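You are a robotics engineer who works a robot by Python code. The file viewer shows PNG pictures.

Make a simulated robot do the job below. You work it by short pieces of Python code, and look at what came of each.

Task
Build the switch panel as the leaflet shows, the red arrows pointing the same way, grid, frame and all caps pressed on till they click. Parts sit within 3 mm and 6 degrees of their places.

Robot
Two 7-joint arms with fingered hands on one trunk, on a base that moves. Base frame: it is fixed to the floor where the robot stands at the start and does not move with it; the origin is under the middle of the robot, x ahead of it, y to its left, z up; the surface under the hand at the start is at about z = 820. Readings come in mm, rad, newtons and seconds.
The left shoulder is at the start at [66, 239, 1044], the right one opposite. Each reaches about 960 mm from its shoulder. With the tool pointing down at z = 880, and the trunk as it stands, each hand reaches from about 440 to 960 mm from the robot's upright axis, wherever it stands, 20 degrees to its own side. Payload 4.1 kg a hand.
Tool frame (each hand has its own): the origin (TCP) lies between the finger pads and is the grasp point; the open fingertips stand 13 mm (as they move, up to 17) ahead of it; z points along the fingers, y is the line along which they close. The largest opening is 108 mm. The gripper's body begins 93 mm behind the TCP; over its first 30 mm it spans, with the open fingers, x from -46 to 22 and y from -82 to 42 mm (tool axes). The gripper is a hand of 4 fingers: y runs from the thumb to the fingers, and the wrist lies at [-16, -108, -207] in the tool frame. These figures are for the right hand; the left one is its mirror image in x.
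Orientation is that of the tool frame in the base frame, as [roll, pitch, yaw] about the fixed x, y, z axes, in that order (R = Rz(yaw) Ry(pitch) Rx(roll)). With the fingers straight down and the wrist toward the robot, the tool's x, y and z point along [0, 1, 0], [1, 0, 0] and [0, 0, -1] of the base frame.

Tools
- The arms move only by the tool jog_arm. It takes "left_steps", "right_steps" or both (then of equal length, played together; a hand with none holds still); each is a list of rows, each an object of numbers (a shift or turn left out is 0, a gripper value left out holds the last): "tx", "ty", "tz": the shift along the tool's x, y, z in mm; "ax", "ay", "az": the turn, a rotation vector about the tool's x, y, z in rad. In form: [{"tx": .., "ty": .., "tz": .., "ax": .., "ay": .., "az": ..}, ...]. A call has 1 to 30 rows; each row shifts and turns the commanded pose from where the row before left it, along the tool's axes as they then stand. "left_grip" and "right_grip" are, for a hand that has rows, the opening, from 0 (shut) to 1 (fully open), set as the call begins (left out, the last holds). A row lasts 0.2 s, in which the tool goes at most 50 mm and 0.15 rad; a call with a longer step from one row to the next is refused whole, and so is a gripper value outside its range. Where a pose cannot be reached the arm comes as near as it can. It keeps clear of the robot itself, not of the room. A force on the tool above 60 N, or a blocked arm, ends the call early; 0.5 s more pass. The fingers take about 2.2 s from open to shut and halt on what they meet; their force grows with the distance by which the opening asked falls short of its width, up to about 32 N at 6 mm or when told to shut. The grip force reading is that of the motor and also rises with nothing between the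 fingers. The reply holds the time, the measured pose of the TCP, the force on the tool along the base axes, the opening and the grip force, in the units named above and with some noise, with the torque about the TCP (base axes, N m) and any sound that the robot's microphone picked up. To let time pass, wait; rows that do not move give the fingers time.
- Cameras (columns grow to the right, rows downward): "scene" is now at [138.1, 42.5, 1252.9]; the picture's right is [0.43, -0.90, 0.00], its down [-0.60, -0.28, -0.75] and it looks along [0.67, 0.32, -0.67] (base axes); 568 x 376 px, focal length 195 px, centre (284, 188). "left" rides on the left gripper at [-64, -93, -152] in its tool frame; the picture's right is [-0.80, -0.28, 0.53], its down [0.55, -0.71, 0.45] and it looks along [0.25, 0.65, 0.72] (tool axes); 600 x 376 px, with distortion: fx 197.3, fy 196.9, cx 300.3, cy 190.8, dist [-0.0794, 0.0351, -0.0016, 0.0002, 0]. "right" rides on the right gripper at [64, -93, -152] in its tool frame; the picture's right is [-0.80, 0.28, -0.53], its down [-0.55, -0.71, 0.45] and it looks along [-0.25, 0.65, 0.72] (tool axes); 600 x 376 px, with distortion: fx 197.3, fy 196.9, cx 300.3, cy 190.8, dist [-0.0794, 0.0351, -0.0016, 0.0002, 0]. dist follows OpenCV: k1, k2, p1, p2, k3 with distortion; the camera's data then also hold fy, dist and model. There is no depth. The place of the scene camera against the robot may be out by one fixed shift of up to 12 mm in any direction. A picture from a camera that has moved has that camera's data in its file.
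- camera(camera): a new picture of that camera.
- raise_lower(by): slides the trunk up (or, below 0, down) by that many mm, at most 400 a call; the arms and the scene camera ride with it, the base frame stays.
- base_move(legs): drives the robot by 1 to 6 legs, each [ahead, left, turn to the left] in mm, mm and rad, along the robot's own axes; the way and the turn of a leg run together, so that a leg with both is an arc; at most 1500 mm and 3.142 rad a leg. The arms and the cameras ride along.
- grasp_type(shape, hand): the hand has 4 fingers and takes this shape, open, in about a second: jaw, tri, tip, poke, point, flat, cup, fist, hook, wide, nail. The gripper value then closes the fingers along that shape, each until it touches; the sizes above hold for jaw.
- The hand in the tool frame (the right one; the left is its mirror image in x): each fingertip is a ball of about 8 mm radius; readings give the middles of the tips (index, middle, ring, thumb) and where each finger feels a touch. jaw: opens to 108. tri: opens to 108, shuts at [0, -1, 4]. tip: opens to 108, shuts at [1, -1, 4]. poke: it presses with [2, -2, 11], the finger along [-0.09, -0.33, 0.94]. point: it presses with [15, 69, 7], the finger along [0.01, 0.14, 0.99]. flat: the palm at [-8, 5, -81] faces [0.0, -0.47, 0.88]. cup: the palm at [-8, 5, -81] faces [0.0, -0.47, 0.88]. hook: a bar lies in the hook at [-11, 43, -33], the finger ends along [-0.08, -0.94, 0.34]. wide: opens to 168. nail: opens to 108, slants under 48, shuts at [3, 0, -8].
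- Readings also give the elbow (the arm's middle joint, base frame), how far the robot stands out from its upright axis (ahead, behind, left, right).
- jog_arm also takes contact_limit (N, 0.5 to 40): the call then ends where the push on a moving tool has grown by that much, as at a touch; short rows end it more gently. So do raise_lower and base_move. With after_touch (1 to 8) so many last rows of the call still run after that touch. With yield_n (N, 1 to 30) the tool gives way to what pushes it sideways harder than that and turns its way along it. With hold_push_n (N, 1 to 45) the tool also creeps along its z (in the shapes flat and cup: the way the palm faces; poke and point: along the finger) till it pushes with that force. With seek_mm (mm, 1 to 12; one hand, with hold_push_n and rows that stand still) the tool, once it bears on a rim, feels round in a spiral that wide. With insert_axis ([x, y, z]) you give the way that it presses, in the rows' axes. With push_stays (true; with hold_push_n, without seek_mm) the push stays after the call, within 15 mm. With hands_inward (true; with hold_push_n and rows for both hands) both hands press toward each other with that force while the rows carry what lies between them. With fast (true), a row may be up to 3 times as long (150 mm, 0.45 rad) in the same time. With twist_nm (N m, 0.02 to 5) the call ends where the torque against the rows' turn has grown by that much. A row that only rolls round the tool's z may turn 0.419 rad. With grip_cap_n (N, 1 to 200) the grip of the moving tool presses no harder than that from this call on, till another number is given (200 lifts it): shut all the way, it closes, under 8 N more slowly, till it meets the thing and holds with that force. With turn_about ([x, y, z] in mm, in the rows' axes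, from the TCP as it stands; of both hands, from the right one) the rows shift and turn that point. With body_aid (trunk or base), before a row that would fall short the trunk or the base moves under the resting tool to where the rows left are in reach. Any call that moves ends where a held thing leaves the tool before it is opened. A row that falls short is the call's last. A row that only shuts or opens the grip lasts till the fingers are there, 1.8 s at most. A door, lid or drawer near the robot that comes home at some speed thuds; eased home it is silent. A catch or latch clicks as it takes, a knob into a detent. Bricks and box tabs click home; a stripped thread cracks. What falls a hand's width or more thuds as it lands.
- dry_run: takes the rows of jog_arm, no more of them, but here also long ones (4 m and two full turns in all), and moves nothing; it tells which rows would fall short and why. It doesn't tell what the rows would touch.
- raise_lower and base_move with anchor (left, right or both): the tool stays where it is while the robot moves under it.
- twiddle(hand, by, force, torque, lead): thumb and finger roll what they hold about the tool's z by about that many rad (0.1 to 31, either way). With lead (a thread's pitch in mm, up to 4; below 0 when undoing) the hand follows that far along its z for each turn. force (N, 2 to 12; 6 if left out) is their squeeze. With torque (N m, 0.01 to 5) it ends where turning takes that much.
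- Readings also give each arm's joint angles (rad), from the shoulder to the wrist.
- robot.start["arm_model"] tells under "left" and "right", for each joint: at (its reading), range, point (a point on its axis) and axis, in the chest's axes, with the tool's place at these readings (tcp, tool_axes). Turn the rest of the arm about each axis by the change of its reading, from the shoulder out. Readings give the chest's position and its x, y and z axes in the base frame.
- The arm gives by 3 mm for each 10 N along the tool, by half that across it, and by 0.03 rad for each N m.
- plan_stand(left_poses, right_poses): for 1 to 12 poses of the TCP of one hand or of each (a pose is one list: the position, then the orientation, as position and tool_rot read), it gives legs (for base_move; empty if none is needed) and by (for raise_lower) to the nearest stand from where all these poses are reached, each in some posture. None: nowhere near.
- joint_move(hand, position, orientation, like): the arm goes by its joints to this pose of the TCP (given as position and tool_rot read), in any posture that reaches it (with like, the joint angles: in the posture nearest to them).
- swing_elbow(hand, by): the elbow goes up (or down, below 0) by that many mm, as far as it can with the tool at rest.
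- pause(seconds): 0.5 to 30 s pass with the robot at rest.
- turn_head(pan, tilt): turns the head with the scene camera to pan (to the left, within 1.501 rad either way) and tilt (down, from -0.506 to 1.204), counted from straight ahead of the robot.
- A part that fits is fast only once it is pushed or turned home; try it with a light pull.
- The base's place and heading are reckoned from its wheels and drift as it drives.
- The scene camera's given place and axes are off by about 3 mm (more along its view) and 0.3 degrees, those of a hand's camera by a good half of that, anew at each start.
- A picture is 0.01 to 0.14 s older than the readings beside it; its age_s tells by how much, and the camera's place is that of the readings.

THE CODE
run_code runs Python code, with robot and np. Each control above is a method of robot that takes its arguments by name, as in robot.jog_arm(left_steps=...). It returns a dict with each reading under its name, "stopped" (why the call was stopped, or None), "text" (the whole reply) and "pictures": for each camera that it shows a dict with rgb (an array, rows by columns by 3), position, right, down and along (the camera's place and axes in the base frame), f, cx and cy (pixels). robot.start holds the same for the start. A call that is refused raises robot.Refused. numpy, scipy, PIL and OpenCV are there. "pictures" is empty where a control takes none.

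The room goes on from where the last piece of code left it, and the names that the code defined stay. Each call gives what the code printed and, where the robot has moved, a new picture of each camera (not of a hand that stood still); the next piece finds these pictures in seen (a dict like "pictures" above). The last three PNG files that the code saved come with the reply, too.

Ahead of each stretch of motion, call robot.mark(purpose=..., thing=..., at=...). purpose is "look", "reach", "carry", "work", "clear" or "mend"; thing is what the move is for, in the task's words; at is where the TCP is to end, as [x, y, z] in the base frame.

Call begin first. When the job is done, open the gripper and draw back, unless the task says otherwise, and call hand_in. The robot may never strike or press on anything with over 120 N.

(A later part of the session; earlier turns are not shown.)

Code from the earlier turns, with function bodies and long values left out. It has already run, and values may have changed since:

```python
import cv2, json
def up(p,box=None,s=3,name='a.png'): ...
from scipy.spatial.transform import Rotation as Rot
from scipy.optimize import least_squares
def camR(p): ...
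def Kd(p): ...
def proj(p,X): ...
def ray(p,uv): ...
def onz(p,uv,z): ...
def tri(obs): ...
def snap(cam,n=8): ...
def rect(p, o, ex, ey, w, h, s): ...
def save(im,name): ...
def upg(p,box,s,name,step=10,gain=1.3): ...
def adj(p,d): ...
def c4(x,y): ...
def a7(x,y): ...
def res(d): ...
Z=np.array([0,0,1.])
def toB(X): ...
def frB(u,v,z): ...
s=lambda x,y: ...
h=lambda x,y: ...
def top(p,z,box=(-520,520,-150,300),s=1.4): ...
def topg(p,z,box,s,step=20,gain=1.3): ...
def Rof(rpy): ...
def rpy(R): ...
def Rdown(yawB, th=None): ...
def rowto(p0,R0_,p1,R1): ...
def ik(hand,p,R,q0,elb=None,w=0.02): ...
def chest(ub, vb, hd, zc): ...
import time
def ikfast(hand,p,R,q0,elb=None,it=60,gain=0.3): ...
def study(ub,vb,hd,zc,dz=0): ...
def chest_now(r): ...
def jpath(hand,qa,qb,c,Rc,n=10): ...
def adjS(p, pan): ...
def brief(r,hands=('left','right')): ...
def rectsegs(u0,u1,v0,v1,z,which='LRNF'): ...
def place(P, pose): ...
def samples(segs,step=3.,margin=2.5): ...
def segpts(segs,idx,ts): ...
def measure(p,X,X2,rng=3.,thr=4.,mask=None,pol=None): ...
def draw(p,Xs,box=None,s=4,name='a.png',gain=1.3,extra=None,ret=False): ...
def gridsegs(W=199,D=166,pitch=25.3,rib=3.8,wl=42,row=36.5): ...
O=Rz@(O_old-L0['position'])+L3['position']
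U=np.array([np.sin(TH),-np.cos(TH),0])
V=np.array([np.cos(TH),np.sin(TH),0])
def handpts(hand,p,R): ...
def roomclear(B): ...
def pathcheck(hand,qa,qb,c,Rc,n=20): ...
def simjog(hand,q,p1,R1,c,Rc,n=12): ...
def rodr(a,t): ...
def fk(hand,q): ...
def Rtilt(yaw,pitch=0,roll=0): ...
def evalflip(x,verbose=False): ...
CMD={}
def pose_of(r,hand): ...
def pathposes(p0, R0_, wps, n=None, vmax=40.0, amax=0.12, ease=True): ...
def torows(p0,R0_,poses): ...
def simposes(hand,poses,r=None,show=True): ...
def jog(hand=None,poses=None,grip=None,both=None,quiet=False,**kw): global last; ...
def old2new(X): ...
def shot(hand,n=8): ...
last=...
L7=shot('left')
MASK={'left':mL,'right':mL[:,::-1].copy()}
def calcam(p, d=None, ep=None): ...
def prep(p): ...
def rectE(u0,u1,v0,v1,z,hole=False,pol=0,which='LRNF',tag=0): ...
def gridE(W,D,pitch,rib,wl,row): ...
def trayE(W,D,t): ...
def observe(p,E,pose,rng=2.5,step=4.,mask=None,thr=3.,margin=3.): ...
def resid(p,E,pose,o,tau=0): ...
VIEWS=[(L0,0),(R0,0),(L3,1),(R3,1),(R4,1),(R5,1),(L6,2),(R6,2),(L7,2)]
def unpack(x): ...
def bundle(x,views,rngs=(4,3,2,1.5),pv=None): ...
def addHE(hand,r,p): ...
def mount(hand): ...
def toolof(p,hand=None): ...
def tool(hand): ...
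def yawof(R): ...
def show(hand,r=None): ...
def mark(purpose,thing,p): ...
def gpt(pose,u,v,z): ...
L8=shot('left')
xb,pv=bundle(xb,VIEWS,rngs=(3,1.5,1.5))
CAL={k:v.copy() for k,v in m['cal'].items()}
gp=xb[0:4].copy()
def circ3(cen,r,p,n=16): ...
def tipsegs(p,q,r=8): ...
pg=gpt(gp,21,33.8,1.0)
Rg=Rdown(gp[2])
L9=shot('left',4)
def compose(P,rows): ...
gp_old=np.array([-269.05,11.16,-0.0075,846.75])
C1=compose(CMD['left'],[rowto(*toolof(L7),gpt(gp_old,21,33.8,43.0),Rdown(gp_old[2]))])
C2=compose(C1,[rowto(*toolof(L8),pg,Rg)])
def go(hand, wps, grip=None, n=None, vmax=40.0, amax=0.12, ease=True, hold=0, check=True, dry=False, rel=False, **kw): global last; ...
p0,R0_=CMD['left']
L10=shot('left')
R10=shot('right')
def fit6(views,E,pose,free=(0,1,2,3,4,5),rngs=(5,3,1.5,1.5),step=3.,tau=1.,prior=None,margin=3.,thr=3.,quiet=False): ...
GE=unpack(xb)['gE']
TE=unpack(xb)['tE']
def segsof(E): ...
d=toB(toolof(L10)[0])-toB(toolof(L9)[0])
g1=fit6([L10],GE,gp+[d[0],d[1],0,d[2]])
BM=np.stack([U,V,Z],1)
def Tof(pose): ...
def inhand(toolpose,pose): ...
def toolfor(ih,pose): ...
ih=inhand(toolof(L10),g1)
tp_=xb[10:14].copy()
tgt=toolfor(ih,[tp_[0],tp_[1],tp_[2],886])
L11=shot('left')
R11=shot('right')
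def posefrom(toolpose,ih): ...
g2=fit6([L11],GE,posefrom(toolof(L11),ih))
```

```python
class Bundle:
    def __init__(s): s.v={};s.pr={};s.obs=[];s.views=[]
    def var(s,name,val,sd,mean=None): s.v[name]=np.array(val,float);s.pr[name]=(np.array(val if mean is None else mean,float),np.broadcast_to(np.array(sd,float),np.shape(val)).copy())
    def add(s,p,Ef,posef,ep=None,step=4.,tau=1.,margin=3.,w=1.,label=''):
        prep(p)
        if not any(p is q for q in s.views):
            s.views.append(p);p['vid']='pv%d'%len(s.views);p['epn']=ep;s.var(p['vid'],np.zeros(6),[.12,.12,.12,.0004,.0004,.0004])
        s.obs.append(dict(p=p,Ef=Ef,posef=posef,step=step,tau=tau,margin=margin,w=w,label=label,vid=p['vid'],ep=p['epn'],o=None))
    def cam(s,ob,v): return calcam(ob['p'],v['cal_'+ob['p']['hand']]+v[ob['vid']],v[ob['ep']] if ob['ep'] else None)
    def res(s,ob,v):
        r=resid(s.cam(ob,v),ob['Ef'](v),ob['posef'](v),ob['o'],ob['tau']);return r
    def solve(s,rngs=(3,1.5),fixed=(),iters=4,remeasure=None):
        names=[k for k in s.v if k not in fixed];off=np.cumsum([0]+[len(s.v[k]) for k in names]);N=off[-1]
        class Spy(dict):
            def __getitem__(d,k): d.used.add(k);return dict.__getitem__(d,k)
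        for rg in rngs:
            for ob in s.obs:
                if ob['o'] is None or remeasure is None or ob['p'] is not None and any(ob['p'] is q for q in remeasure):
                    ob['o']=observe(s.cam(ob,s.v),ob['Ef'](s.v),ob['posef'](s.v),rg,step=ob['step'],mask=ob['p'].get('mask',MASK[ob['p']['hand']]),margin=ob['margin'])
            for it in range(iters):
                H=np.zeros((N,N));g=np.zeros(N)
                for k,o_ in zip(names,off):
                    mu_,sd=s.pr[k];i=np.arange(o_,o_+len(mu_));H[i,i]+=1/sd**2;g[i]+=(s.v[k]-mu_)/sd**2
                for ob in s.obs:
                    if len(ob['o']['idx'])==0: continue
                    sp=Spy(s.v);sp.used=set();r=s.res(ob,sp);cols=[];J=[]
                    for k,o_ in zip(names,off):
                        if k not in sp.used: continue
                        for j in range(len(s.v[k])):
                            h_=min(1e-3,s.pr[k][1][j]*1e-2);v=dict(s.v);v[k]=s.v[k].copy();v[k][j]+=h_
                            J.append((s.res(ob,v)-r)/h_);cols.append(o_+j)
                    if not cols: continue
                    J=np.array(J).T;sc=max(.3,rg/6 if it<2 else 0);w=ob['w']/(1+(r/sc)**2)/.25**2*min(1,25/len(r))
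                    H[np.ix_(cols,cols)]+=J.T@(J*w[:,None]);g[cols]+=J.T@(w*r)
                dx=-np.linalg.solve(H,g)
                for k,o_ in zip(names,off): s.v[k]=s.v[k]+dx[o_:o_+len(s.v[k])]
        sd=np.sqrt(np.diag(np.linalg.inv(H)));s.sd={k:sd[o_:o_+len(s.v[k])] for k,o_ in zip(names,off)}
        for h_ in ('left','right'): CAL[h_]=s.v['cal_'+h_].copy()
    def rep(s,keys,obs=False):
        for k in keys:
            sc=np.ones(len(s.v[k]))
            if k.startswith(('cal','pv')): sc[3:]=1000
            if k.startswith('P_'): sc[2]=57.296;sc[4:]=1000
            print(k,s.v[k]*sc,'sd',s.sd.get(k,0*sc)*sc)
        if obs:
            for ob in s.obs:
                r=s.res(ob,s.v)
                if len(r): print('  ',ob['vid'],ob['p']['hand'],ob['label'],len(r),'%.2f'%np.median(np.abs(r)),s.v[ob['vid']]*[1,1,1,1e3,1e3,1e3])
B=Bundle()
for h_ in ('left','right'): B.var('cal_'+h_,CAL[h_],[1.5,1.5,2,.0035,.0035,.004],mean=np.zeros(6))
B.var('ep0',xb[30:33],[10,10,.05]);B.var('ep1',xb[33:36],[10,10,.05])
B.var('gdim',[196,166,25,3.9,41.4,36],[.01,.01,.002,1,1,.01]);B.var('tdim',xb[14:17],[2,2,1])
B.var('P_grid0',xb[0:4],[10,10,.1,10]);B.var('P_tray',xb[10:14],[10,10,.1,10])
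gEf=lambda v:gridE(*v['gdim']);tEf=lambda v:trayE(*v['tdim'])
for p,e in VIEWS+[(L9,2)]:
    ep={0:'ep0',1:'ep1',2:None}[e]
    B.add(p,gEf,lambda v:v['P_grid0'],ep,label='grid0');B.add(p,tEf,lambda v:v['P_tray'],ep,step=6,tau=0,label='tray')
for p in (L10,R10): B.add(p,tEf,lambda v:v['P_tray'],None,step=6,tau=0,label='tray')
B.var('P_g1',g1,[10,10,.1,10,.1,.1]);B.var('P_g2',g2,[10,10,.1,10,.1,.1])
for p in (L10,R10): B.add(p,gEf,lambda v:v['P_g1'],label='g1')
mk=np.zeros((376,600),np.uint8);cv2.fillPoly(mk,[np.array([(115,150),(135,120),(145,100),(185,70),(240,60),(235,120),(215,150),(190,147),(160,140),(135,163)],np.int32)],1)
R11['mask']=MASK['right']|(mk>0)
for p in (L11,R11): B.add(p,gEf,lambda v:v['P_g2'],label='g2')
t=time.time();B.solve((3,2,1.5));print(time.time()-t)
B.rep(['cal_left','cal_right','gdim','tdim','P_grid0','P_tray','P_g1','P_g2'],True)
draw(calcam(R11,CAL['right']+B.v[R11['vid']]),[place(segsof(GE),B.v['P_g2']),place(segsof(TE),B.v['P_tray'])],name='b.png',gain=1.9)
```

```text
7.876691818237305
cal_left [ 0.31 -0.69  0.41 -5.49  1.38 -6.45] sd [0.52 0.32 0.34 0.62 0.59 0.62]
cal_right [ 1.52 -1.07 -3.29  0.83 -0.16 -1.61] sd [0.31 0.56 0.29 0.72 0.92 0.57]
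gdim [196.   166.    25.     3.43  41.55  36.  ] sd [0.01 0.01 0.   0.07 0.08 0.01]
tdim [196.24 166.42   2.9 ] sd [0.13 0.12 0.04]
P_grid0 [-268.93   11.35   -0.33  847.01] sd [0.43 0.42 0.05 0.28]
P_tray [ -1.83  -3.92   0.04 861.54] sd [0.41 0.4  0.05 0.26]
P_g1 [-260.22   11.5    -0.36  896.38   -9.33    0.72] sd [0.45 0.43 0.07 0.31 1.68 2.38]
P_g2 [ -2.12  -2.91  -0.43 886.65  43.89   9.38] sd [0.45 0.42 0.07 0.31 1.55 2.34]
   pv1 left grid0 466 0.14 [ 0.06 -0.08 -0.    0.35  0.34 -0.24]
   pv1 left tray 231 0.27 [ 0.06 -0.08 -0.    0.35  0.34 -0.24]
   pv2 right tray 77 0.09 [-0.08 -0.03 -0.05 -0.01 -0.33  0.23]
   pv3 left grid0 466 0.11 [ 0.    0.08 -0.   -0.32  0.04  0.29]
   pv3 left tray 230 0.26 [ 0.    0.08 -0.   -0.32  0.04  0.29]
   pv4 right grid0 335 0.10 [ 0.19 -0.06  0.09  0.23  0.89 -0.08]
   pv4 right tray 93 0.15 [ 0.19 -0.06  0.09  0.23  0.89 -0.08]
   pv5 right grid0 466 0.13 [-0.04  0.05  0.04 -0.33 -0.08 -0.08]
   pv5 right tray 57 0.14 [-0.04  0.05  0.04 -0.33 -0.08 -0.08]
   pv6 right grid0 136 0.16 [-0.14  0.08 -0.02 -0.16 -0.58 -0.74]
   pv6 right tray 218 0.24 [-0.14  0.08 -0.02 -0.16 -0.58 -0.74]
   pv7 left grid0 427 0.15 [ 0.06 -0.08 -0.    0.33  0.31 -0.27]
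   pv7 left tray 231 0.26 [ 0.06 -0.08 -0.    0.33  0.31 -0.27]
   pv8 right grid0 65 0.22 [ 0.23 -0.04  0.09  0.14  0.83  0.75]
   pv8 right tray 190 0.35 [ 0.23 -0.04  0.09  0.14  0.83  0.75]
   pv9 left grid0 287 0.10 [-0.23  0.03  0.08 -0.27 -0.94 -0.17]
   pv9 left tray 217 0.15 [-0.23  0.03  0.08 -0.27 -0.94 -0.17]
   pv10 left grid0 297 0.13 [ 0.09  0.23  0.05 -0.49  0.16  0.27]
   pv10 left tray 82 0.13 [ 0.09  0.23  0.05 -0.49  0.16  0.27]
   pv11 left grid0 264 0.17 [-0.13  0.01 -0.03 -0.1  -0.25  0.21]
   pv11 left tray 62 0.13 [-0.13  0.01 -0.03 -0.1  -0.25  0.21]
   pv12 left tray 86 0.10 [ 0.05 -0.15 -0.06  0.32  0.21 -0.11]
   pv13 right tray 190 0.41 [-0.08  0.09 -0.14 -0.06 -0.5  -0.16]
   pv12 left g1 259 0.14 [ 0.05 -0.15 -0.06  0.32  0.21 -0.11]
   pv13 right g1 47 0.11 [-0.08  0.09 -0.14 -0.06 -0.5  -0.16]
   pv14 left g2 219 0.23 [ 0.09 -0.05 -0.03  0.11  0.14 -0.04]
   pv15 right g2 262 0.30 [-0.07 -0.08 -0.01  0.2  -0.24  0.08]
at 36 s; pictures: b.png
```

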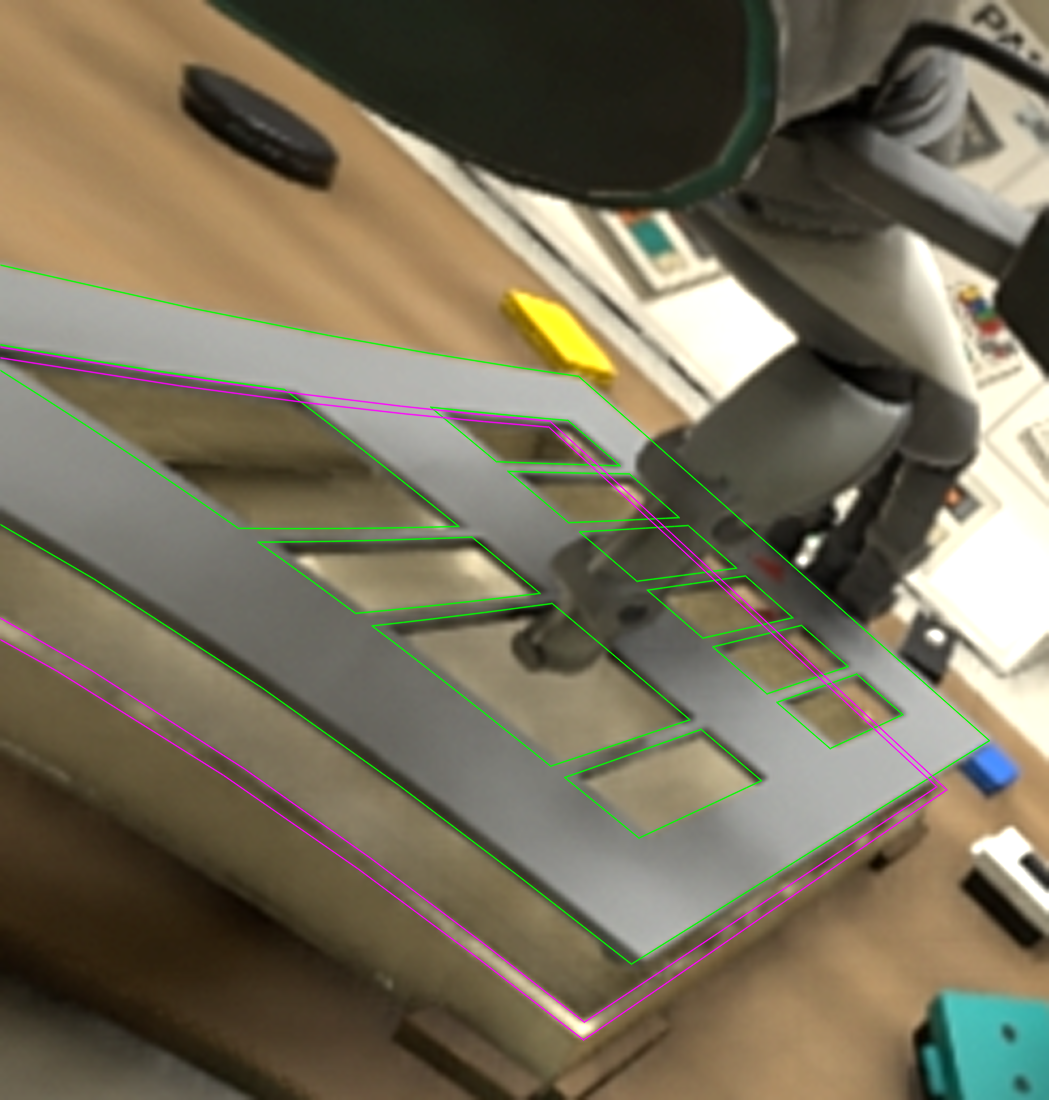

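```python
def observe(p,E,pose,rng=2.5,step=4.,mask=None,thr=3.,margin=3.):
    segs=[e[0] for e in E];idx,ts=samples(segs,step,margin)
    Pl=segpts(segs,idx,ts);X=place(Pl,pose);X2=place(segpts(segs,idx,ts+1e-3),pose)
    nl=np.array([np.r_[E[i][1],0] for i in idx],float);Xn=place(Pl+nl*.1,pose)
    side=np.einsum('ij,ij->i',Xn-X,p['position']-X)>0
    a=proj(p,X);t=proj(p,X2)-a;n=np.c_[-t[:,1],t[:,0]];out=np.sign(np.einsum('ij,ij->i',proj(p,Xn)-a,n))
    pl=np.array([E[i][2] for i in idx],float);tag=np.array([E[i][3] for i in idx])
    pl=np.where(pl==2,np.where(side,1,0),pl)   # 2: top brighter than a visible side face, else either way
    cc=(X-p['position'])@camR(p).T; good=(np.hypot(cc[:,0],cc[:,1])<2.1*cc[:,2])&np.isfinite(out)
    good&=~((tag==1)&side)&~((tag==2)&~side)   # tag 1: only where the side face is hidden; 2: only where it shows
    X[~good]=p['position']+200*p['along'];X2[~good]=X[~good]+p['right']
    m,n,ok,G=measure(p,X,X2,rng=rng,thr=thr,mask=mask,pol=np.where(good,-out*pl,0));ok&=good
    return dict(idx=idx[ok],ts=ts[ok],m=m[ok],n=n[ok],G=G[ok],side=side[ok])
def gridE(W,D,pitch,rib,wl,row):
    S=rectE(-W/2,W/2,-D/2,D/2,0,pol=2)
    for i in range(6): S+=rectE((i-3)*pitch+rib/2,(i-2)*pitch-rib/2,row-wl/2,row+wl/2,0,True,pol=2)
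    for a,b in [(0,2),(2,3),(3,5),(5,6)]: S+=rectE((a-3)*pitch+rib/2,(b-3)*pitch-rib/2,-row-wl/2,-row+wl/2,0,True,pol=2)
    return S
INTR={'left':np.zeros(5),'right':np.zeros(5)}
def calcam(p,d=None,ep=None,k=None):
    d=CAL[p['hand']] if d is None else d; k=INTR[p['hand']] if k is None else k
    if 'Rc' not in p: p['Rc']=Rot.from_matrix(camR(p).T).as_matrix()
    q=dict(p);Rc_=p['Rc']
    pos=p['position']+Rc_@d[:3];Rn=Rc_@Rot.from_rotvec(d[3:6]).as_matrix()
    if ep is not None:
        Rz=rodr(Z,ep[2]);pos=Rz@(pos-O)+O+ep[0]*U+ep[1]*V;Rn=Rz@Rn
    q['position']=pos;q['right'],q['down'],q['along']=Rn.T
    q['cx']=p['cx']+k[0];q['cy']=p['cy']+k[1];q['f']=p['f']+k[2];q['fy']=p['fy']+k[3];q['dist']=p['dist']+np.array([k[4],0,0,0,0])
    return q
Bundle.cam=lambda s,ob,v: calcam(ob['p'],v['cal_'+ob['p']['hand']]+v[ob['vid']],v[ob['ep']] if ob['ep'] else None,v['k_'+ob['p']['hand']])
for h_ in ('left','right'): B.var('k_'+h_,np.zeros(5),[1,1,.5,.5,.002])
for ob in B.obs: ob['tau']=0
B.solve((3,2,1.5))
for h_ in INTR: INTR[h_]=B.v['k_'+h_].copy()
B.rep(['k_left','k_right','cal_left','cal_right','gdim','tdim','P_grid0','P_tray','P_g1','P_g2'],True);print(B.v['k_left'][4],B.v['k_right'][4])
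GE=gridE(*B.v['gdim']);TE=trayE(*B.v['tdim'])
draw(calcam(R11,CAL['right']+B.v[R11['vid']]),[place(segsof(GE),B.v['P_g2']),place(segsof(TE),B.v['P_tray'])],name='b.png',gain=1.9)
```

```text
k_left [-0.48 -0.38 -0.27  0.46 -0.  ] sd [0.26 0.25 0.2  0.18 0.  ]
k_right [-0.82 -1.08  0.32 -0.71  0.  ] sd [0.28 0.25 0.27 0.27 0.  ]
cal_left [ 0.46 -0.04 -0.31 -3.92  0.78 -6.47] sd [0.56 0.46 0.49 1.17 1.29 0.81]
cal_right [-1.31 -1.31 -4.43  3.22  1.15 -3.21] sd [0.57 0.59 0.6  1.14 1.35 0.76]
gdim [196.   166.    25.     3.9   41.16  36.  ] sd [0.01 0.01 0.   0.07 0.08 0.01]
tdim [195.83 166.36   2.88] sd [0.16 0.13 0.04]
P_grid0 [-268.59   10.31   -0.37  846.41] sd [0.51 0.55 0.06 0.32]
P_tray [ -1.87  -5.52  -0.03 861.5 ] sd [0.47 0.54 0.05 0.29]
P_g1 [-259.96   10.45   -0.35  895.91  -13.14    0.05] sd [0.51 0.57 0.08 0.34 1.72 2.39]
P_g2 [ -1.85  -3.55  -0.36 886.46  45.06   0.63] sd [0.5  0.56 0.08 0.34 1.51 2.13]
   pv1 left grid0 466 0.12 [ 0.04 -0.08  0.01  0.36  0.15 -0.3 ]
   pv1 left tray 231 0.24 [ 0.04 -0.08  0.01  0.36  0.15 -0.3 ]
   pv2 right tray 77 0.09 [-0.07 -0.   -0.06 -0.09 -0.32  0.12]
   pv3 left grid0 466 0.10 [ 0.01  0.11 -0.03 -0.49  0.13  0.39]
   pv3 left tray 230 0.24 [ 0.01  0.11 -0.03 -0.49  0.13  0.39]
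   pv4 right grid0 335 0.11 [ 0.19 -0.02  0.13  0.14  1.01 -0.14]
   pv4 right tray 93 0.18 [ 0.19 -0.02  0.13  0.14  1.01 -0.14]
   pv5 right grid0 466 0.17 [-0.05 -0.01  0.02 -0.09 -0.25 -0.08]
   pv5 right tray 58 0.11 [-0.05 -0.01  0.02 -0.09 -0.25 -0.08]
   pv6 right grid0 136 0.19 [-0.12  0.06 -0.02 -0.1  -0.54 -0.67]
   pv6 right tray 218 0.20 [-0.12  0.06 -0.02 -0.1  -0.54 -0.67]
   pv7 left grid0 427 0.12 [ 0.04 -0.08  0.01  0.4   0.18 -0.2 ]
   pv7 left tray 231 0.21 [ 0.04 -0.08  0.01  0.4   0.18 -0.2 ]
   pv8 right grid0 67 0.26 [ 0.27 -0.11  0.16  0.2   1.14  0.87]
   pv8 right tray 191 0.29 [ 0.27 -0.11  0.16  0.2   1.14  0.87]
   pv9 left grid0 288 0.11 [-0.23  0.02  0.06 -0.18 -0.92 -0.1 ]
   pv9 left tray 217 0.12 [-0.23  0.02  0.06 -0.18 -0.92 -0.1 ]
   pv10 left grid0 298 0.16 [ 0.11  0.28  0.05 -0.57  0.24  0.22]
   pv10 left tray 82 0.10 [ 0.11  0.28  0.05 -0.57  0.24  0.22]
   pv11 left grid0 262 0.13 [-0.05  0.03 -0.02 -0.09 -0.05  0.09]
   pv11 left tray 62 0.12 [-0.05  0.03 -0.02 -0.09 -0.05  0.09]
   pv12 left tray 86 0.11 [ 0.06 -0.11 -0.07  0.23  0.24 -0.09]
   pv13 right tray 191 0.26 [-0.09  0.07 -0.14 -0.08 -0.48 -0.09]
   pv12 left g1 259 0.14 [ 0.06 -0.11 -0.07  0.23  0.24 -0.09]
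   pv13 right g1 48 0.07 [-0.09  0.07 -0.14 -0.08 -0.48 -0.09]
   pv14 left g2 243 0.19 [ 0.03 -0.17  0.01  0.29  0.05 -0.06]
   pv15 right g2 322 0.15 [-0.14 -0.   -0.11  0.06 -0.55 -0.06]
-0.0004809107770253974 0.0004109451924956563
at 36 s; pictures: b.png
```

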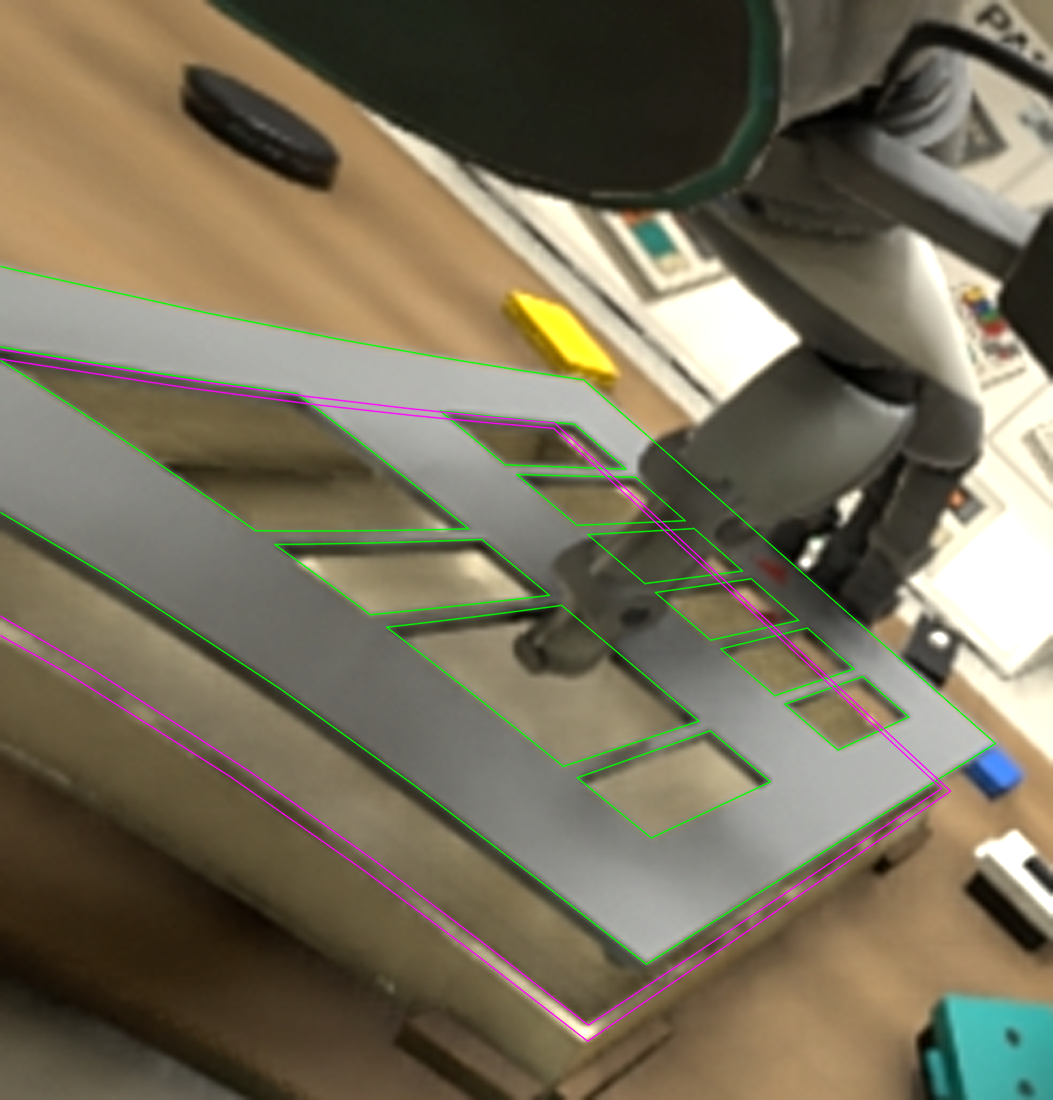

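```python
for h_ in ('left','right'): B.var('k_'+h_,[-.5,-.5,0,0,0],[.15,.15,.1,.1,.0003])
B.solve((1.5,))
for h_ in INTR: INTR[h_]=B.v['k_'+h_].copy()
B.rep(['k_left','k_right','cal_left','cal_right','P_tray','P_g2'])
tp_=B.v['P_tray'].copy();g2=B.v['P_g2'].copy()
ih=inhand(toolof(L11),g2)
t1=toolfor(ih,[tp_[0],tp_[1],tp_[2],881.5])
mark('carry','grid',toolfor(ih,[tp_[0],tp_[1],tp_[2],865.5])[0])
go('left',[t1],n=2,hold=2,rel=True)
L12=shot('left');prep(L12);R12=shot('right');prep(R12);R12['mask']=R11['mask']
g3=fit6([L12,R12],GE,posefrom(toolof(L12),ih),tau=0);fit6([L12],GE,g3,tau=0)
draw(calcam(R12),[place(segsof(GE),g3),place(segsof(TE),tp_)],name='b.png',gain=1.9)
```

```text
k_left [-0.4  -0.52 -0.06  0.1  -0.  ] sd [0.12 0.13 0.09 0.09 0.  ]
k_right [-0.52 -0.6   0.05 -0.08  0.  ] sd [0.12 0.13 0.09 0.09 0.  ]
cal_left [ 0.01 -0.75  0.46 -3.98  0.89 -5.48] sd [0.52 0.35 0.38 0.8  0.71 0.67]
cal_right [-0.19 -1.47 -3.68  2.25  0.03 -1.99] sd [0.4  0.56 0.33 0.83 1.03 0.61]
P_tray [ -2.2   -4.39  -0.03 861.44] sd [0.43 0.42 0.05 0.26]
P_g2 [ -2.17  -2.54  -0.35 886.51  45.67   0.3 ] sd [0.46 0.45 0.08 0.32 1.42 2.15]
left sim: err 0.0 limit margin 0.34 q [ 0.51  0.22 -0.83  1.87 -0.02 -1.67  0.98] elbow [-233. -271.  954.] hand[R,L,shelf,table,leaf] [427. 504. 223.   3. 153.] elb [773. 316. 512. 168. 524.] rows 4
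left t 36.9 stop: None | B [ 15.85  31.24 881.12] yaw 0.63 lean [-35.  -1.] F [-0.3  0.1 -0.5] Tq [ 0.02 -0.05 -0.03] w 99.0 gf 20.4
    q [0.511, 0.22, -0.836, 1.864, -0.03, -1.67, 0.984] elb [-236. -274.  952.] tips [[-9.1, 55.0, 4.6], [9.2, 55.8, 4.1], [27.0, 55.9, 1.4], [5.6, -54.5, 2.2]]
   >> left_mean force: [0.04, -0.02, -1.3]
   >> left_touch: [[-9.7, 50.0, -1.1], [10.3, 49.7, 2.8], [27.2, 50.2, 1.1], [5.7, -47.7, -1.0]]
   >> right_mean force: [0.02, 0.01, 0.14]
   >> left joints allow a turn about the tool's z of: [4.363, -0.698]
    meas-cmd [-1.01  2.45  1.01] [ 4. -1.  2.]
fit u -2.56 v -3.32 yaw 0.12 deg z 880.31 tilt 0.5 10.7 mrad | n 725 med 0.35 sd [0.04 0.06 0.04 0.07 0.95 1.07]
fit u -2.64 v -3.29 yaw 0.06 deg z 881.72 tilt -1.6 3.1 mrad | n 315 med 0.17 sd [0.04 0.07 0.04 0.09 1.17 1.83]
at 37 s; pictures: scene, left, b.png
```

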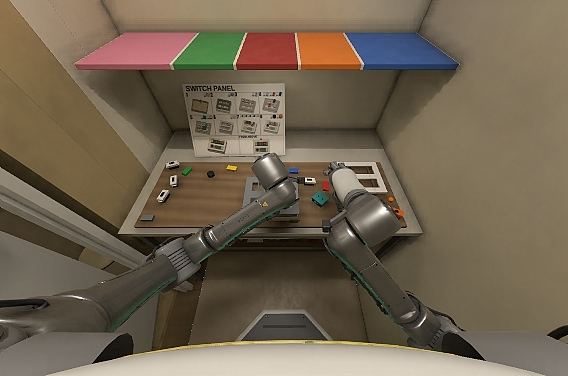

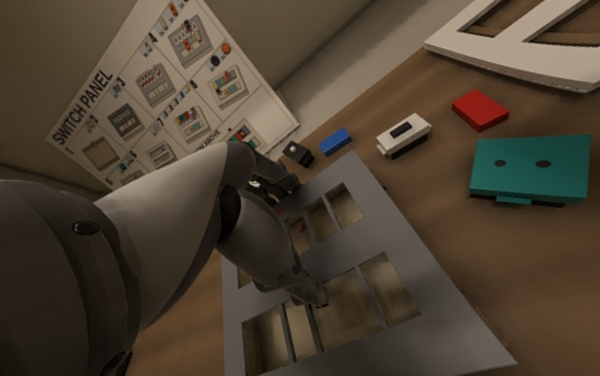

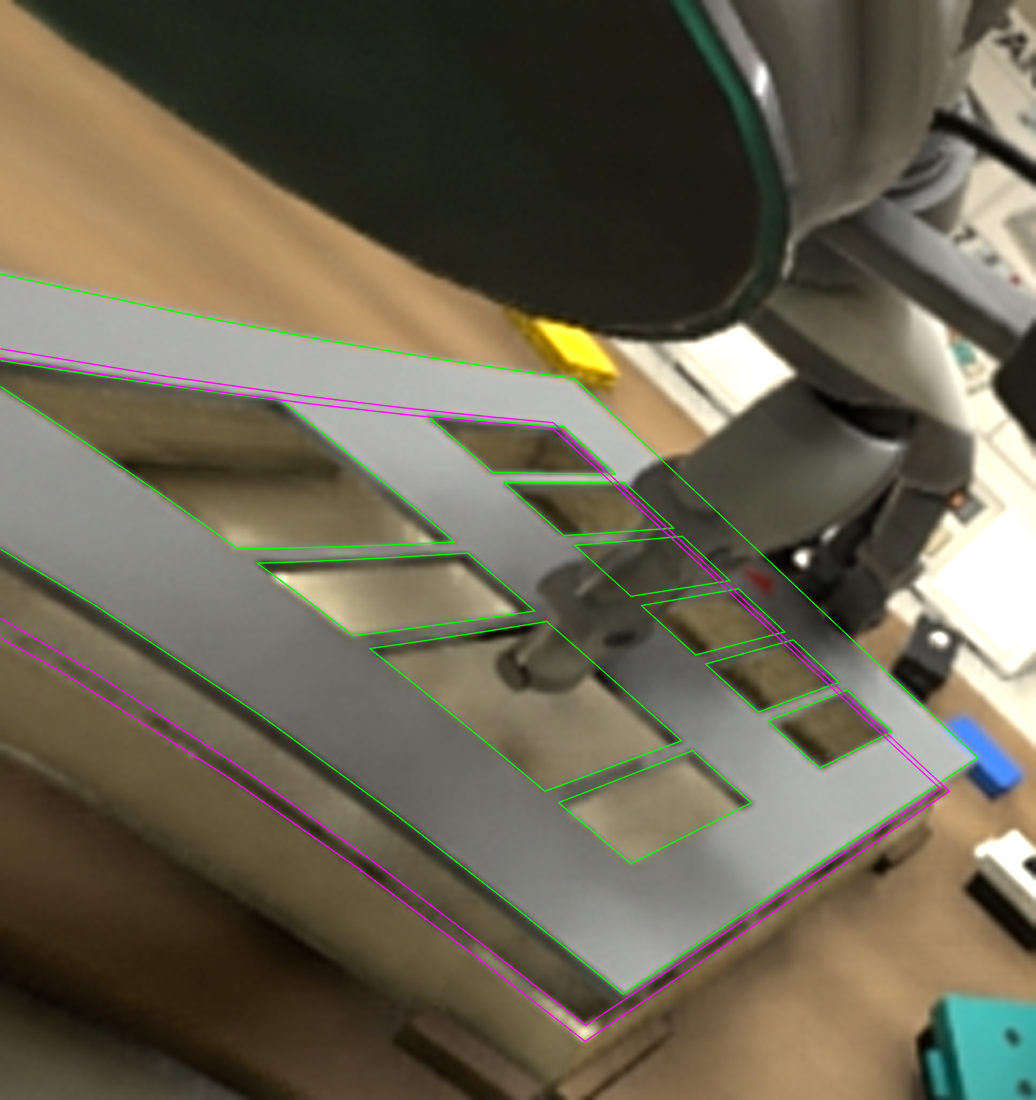

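```python
g3=fit6([L12],GE,g3,tau=0,quiet=True)
ih=inhand(toolof(L12),g3)
t1=toolfor(ih,[tp_[0],tp_[1],tp_[2],879]);t2=toolfor(ih,[tp_[0],tp_[1],tp_[2],863.5])
mark('carry','grid',t2[0])
go('left',[t1,t2],n=7,ease=False,rel=True,contact_limit=6)
L13=shot('left');prep(L13);R13=shot('right');prep(R13);R13['mask']=R11['mask']
g4=fit6([L13],GE,posefrom(toolof(L13),ih),tau=0);fit6([R13],GE,g4,tau=0)
draw(calcam(R13),[place(segsof(GE),g4),place(segsof(TE),tp_)],name='b.png',gain=1.9)
```

```text
left sim: err 0.0 limit margin 0.34 q [ 0.5   0.22 -0.84  1.83 -0.03 -1.63  0.99] elbow [-234. -276.  950.] hand[R,L,shelf,table,leaf] [427. 504. 227.   0. 144.] elb [772. 318. 511. 168. 523.] rows 7
left t 38.6 stop: stopped in row 6 (left hand): the force on the tool changed by as much as was asked; the commanded pose now lies on the row's line, as far along as the tool got | B [ 16.29  28.61 869.68] yaw 0.65 lean [-32.   4.] F [-1.6  0.5  0.2] Tq [ 0.17 -0.03 -0.01] w 100.2 gf 20.3
    q [0.496, 0.22, -0.846, 1.848, -0.044, -1.642, 0.99] elb [-234. -277.  947.] tips [[-9.1, 55.0, 4.6], [9.2, 55.8, 4.1], [27.0, 55.9, 1.4], [6.5, -53.9, 4.1]]
   >> left_touch: [[-9.6, 50.1, -1.5], [10.7, 52.6, 5.3], [26.8, 51.2, 1.0], [6.1, -48.1, -1.1]]
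   >> left joints allow a turn about the tool's z of: [4.363, -0.698]
   >> stopped in row 6 (left hand): the force on the tool changed by as much as was asked; the commanded pose now lies on the row's line, as far along as the tool got
fit u -2.45 v -5.71 yaw 0.01 deg z 868.89 tilt -1.6 20.5 mrad | n 324 med 0.16 sd [0.04 0.06 0.04 0.08 1.1  1.81]
fit u -1.80 v -5.48 yaw 0.05 deg z 869.91 tilt -0.2 18.7 mrad | n 432 med 0.13 sd [0.13 0.2  0.06 0.2  1.4  1.45]
at 39 s; pictures: scene, left, b.png
```

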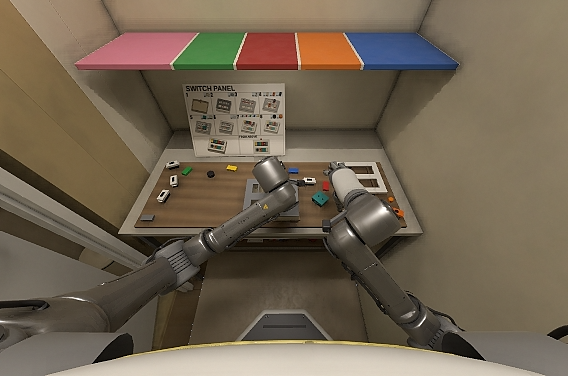

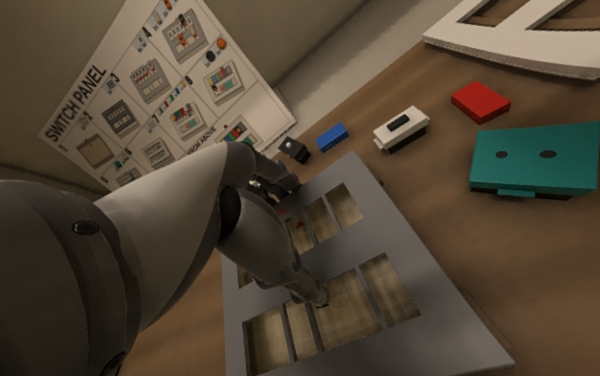

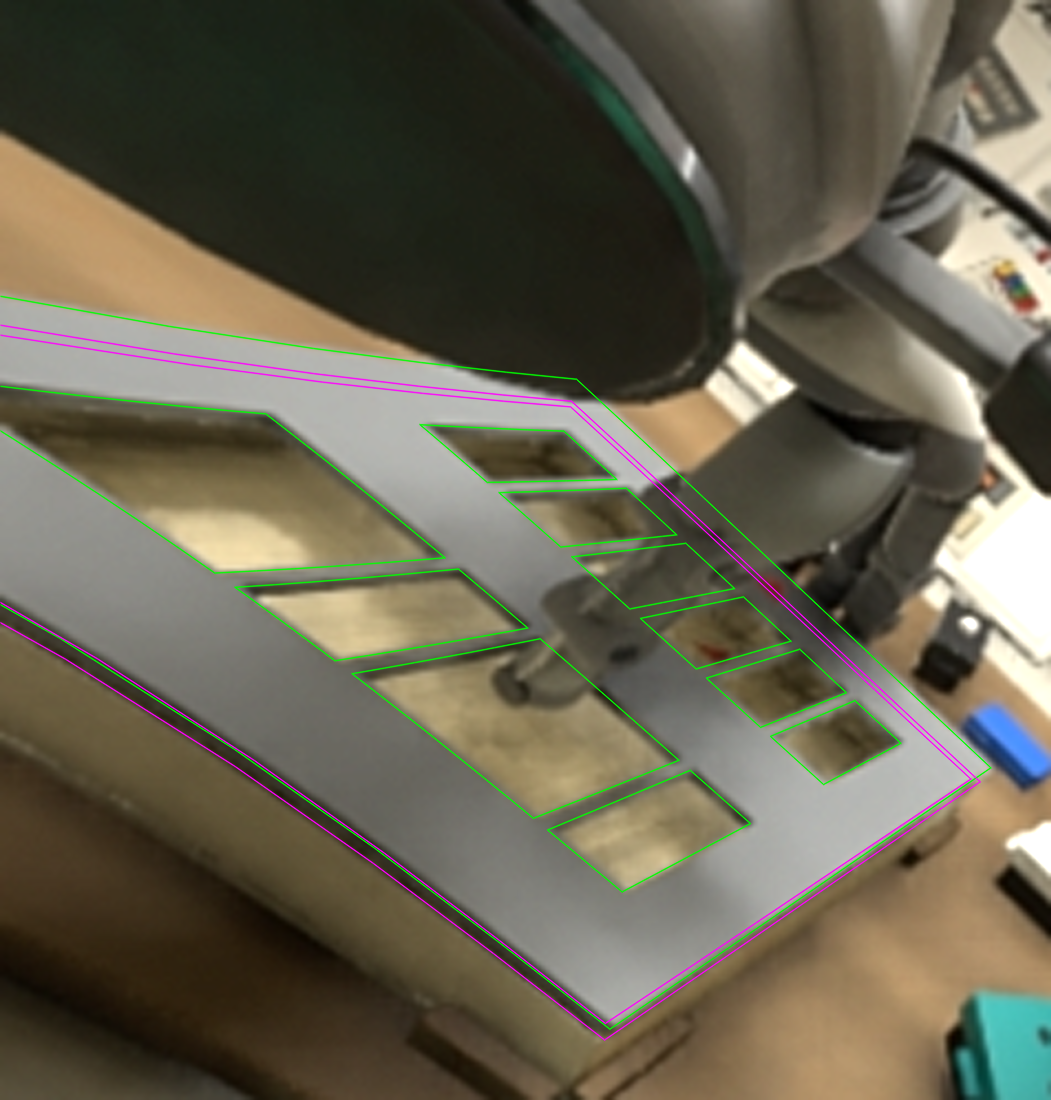

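```python
p0,R0_=CMD['left']
mark('clear','grid',p0+[0,0,24])
go('left',[(p0+[0,0,.2],R0_)],n=2,grip=1.0,check=False)
p0,R0_=CMD['left']
pc=frB(tp_[0],tp_[1],896)
mark('reach','grid (to press it home)',pc)
go('left',[(p0+[0,0,20],R0_),(pc,Rdown(0))],n=4,hold=1)
L14=shot('left');prep(L14);R14=shot('right');prep(R14);R14['mask']=R11['mask']
g5=fit6([L14],GE,g4,tau=0);fit6([R14],GE,g5,tau=0)
draw(calcam(R14),[place(segsof(GE),g5),place(segsof(TE),tp_)],name='b.png',gain=1.9)
upg(R14,(0,100,260,280),5,'c.png',gain=2.2)
```

```text
left t 40.2 stop: None | B [ 17.16  29.74 870.44] yaw 0.57 lean [-33.  -0.] F [-0.2  0.3  0.6] Tq [-0.02 -0.02  0.04] w 104.8 gf 0.0
    q [0.499, 0.216, -0.845, 1.847, -0.04, -1.648, 0.988] elb [-233. -277.  947.] tips [[-8.7, 57.7, 4.6], [10.0, 61.4, 4.1], [27.1, 62.1, 0.7], [7.4, -60.4, 1.8]]
   >> left_touch: [[-9.2, 50.5, 2.0], -, -, -]
   >> left joints allow a turn about the tool's z of: [4.363, -0.698]
    meas-cmd [0.87 1.13 0.56] [4. 1. 2.]
left sim: err 0.0 limit margin 0.27 q [ 0.44  0.26 -0.82  2.03 -0.02 -1.73  0.96] elbow [-251. -294.  943.] hand[R,L,shelf,table,leaf] [427. 487. 221.   6. 156.] elb [771. 307. 512. 168. 524.] rows 5
left t 41.5 stop: None | B [ -1.23  -3.89 896.95] yaw 0.17 lean [-3. -5.] F [-0.  -0.7 -0.6] Tq [-0.05  0.02 -0.02] w 104.6 gf 0.1
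    q [0.443, 0.25, -0.813, 2.021, -0.031, -1.738, 0.958] elb [-253. -295.  942.] tips [[-9.3, 62.6, 3.8], [10.0, 61.4, 4.1], [27.1, 62.1, 0.7], [6.1, -60.8, 2.1]]
   >> left joints allow a turn about the tool's z of: [4.538, -0.698]
    meas-cmd [0.98 0.5  0.95] [ 5.  3. -3.]
fit u -2.29 v -5.16 yaw -0.10 deg z 867.56 tilt 2.1 0.8 mrad | n 401 med 0.16 sd [0.05 0.07 0.05 0.11 2.34 2.23]
fit u -2.11 v -5.51 yaw 0.00 deg z 867.90 tilt -0.0 1.4 mrad | n 426 med 0.12 sd [0.13 0.22 0.06 0.21 1.45 1.56]
at 42 s; pictures: scene, left, b.png, c.png
```

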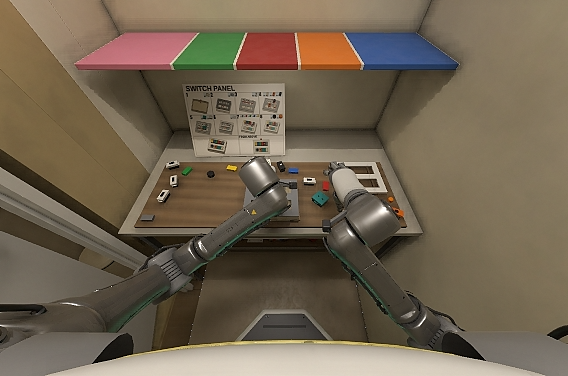

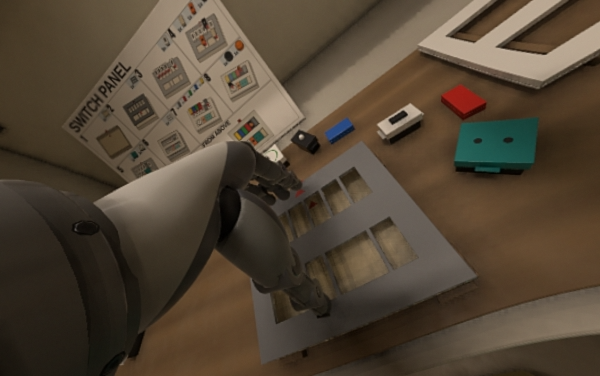

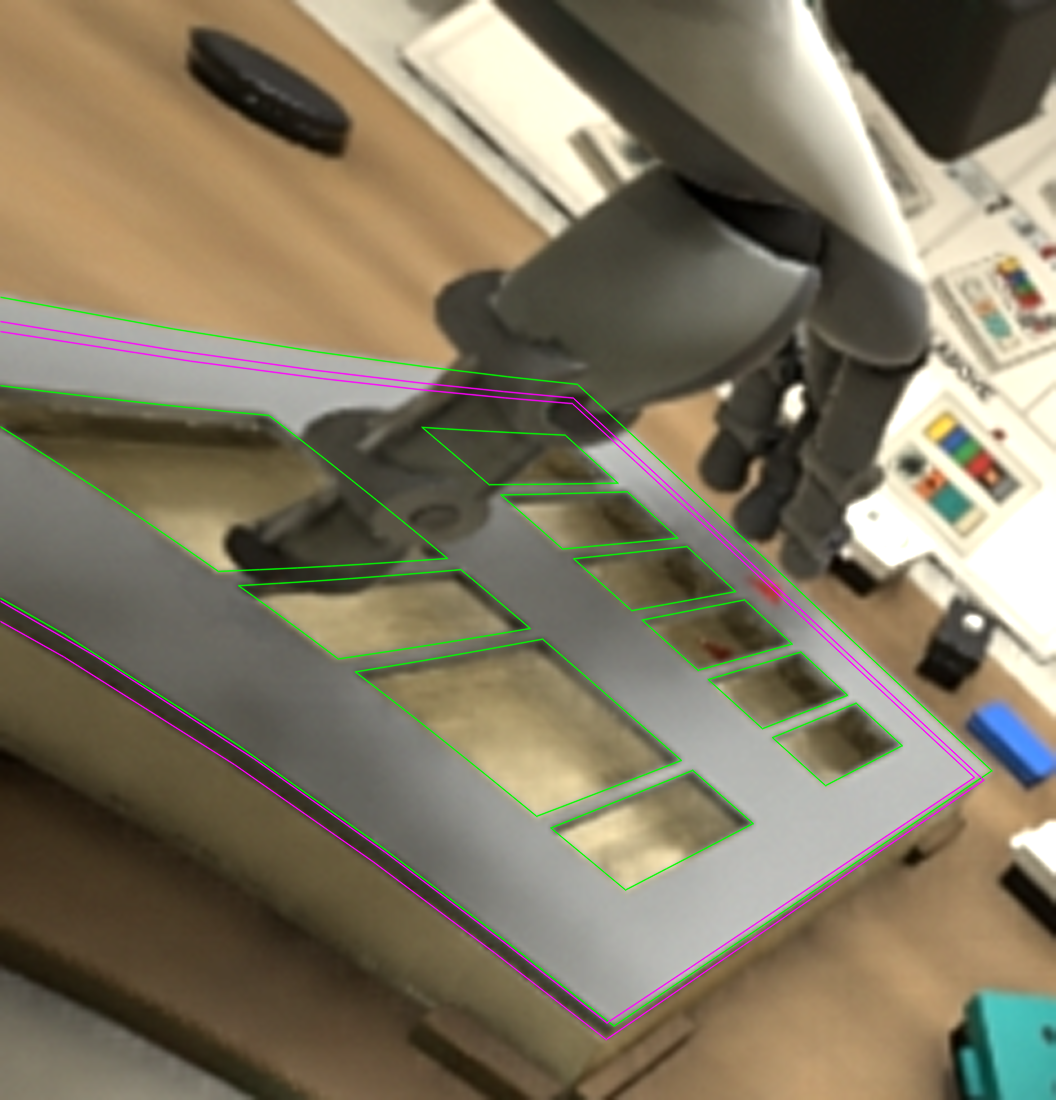

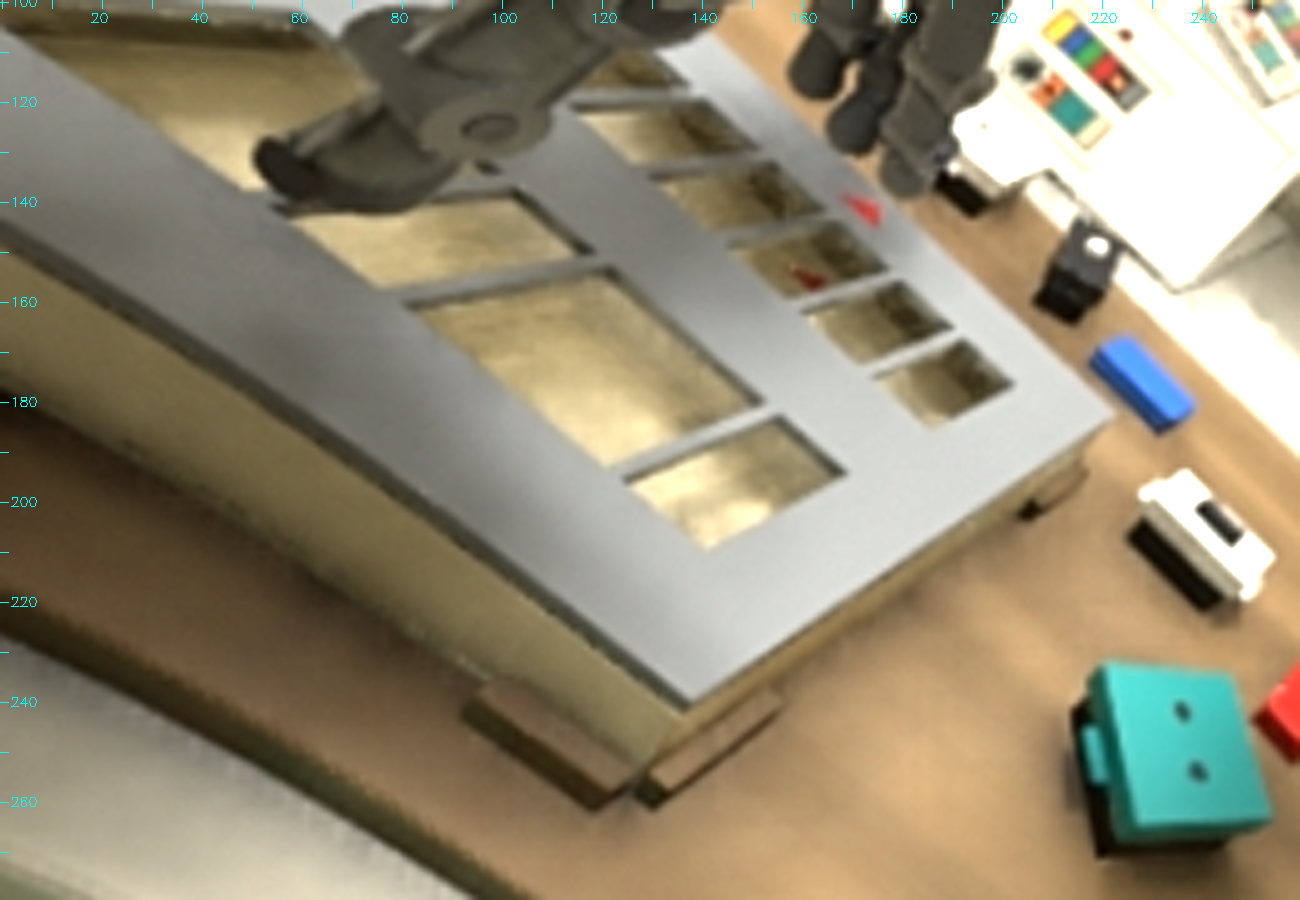

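```python
mark('work','grid (press till it clicks)',frB(tp_[0],tp_[1],877))
last=robot.grasp_type(shape='tip',hand='left');show('left')
go('left',[(frB(tp_[0],tp_[1]-.5,888),Rdown(0))],n=11,grip=0.0,grip_cap_n=10,check=False)
L15=shot('left');prep(L15);R15=shot('right')
draw(calcam(L15),[place(segsof(GE),g5),tipsegs(L15,calcam(L15))],name='a.png',gain=1.9)
upg(R15,(0,60,260,280),5,'c.png',gain=2.2)
```

```text
left t 42.4 stop: None | B [ -1.08  -4.02 897.14] yaw 0.17 lean [-3. -5.] F [ 0.3  0.5 -0.3] Tq [0.   0.01 0.03] w 101.5 gf 0.1
    q [0.443, 0.248, -0.813, 2.021, -0.031, -1.738, 0.958] elb [-253. -295.  942.] tips [[0.1, 62.0, 2.8], [10.7, -3.7, -48.6], [27.5, -7.8, -54.2], [6.1, -60.8, 2.1]]
left t 48.8 stop: None | B [ -0.06  -3.1  890.99] yaw 0.09 lean [-4. -5.] F [-0.1  0.3 -0.6] Tq [ 0.   -0.02  0.  ] w 0.0 gf 9.9
    q [0.436, 0.248, -0.819, 2.007, -0.037, -1.719, 0.962] elb [-252. -299.  940.] tips [[-1.7, 2.8, 4.0], [9.1, -4.1, -51.9], [27.1, -7.4, -61.7], [-1.3, -10.2, 3.6]]
   >> left joints allow a turn about the tool's z of: [4.538, -0.698]
    meas-cmd [2.15 1.79 2.99] [ 5.  4. -1.]
at 50 s; pictures: scene, left, a.png, c.png
```

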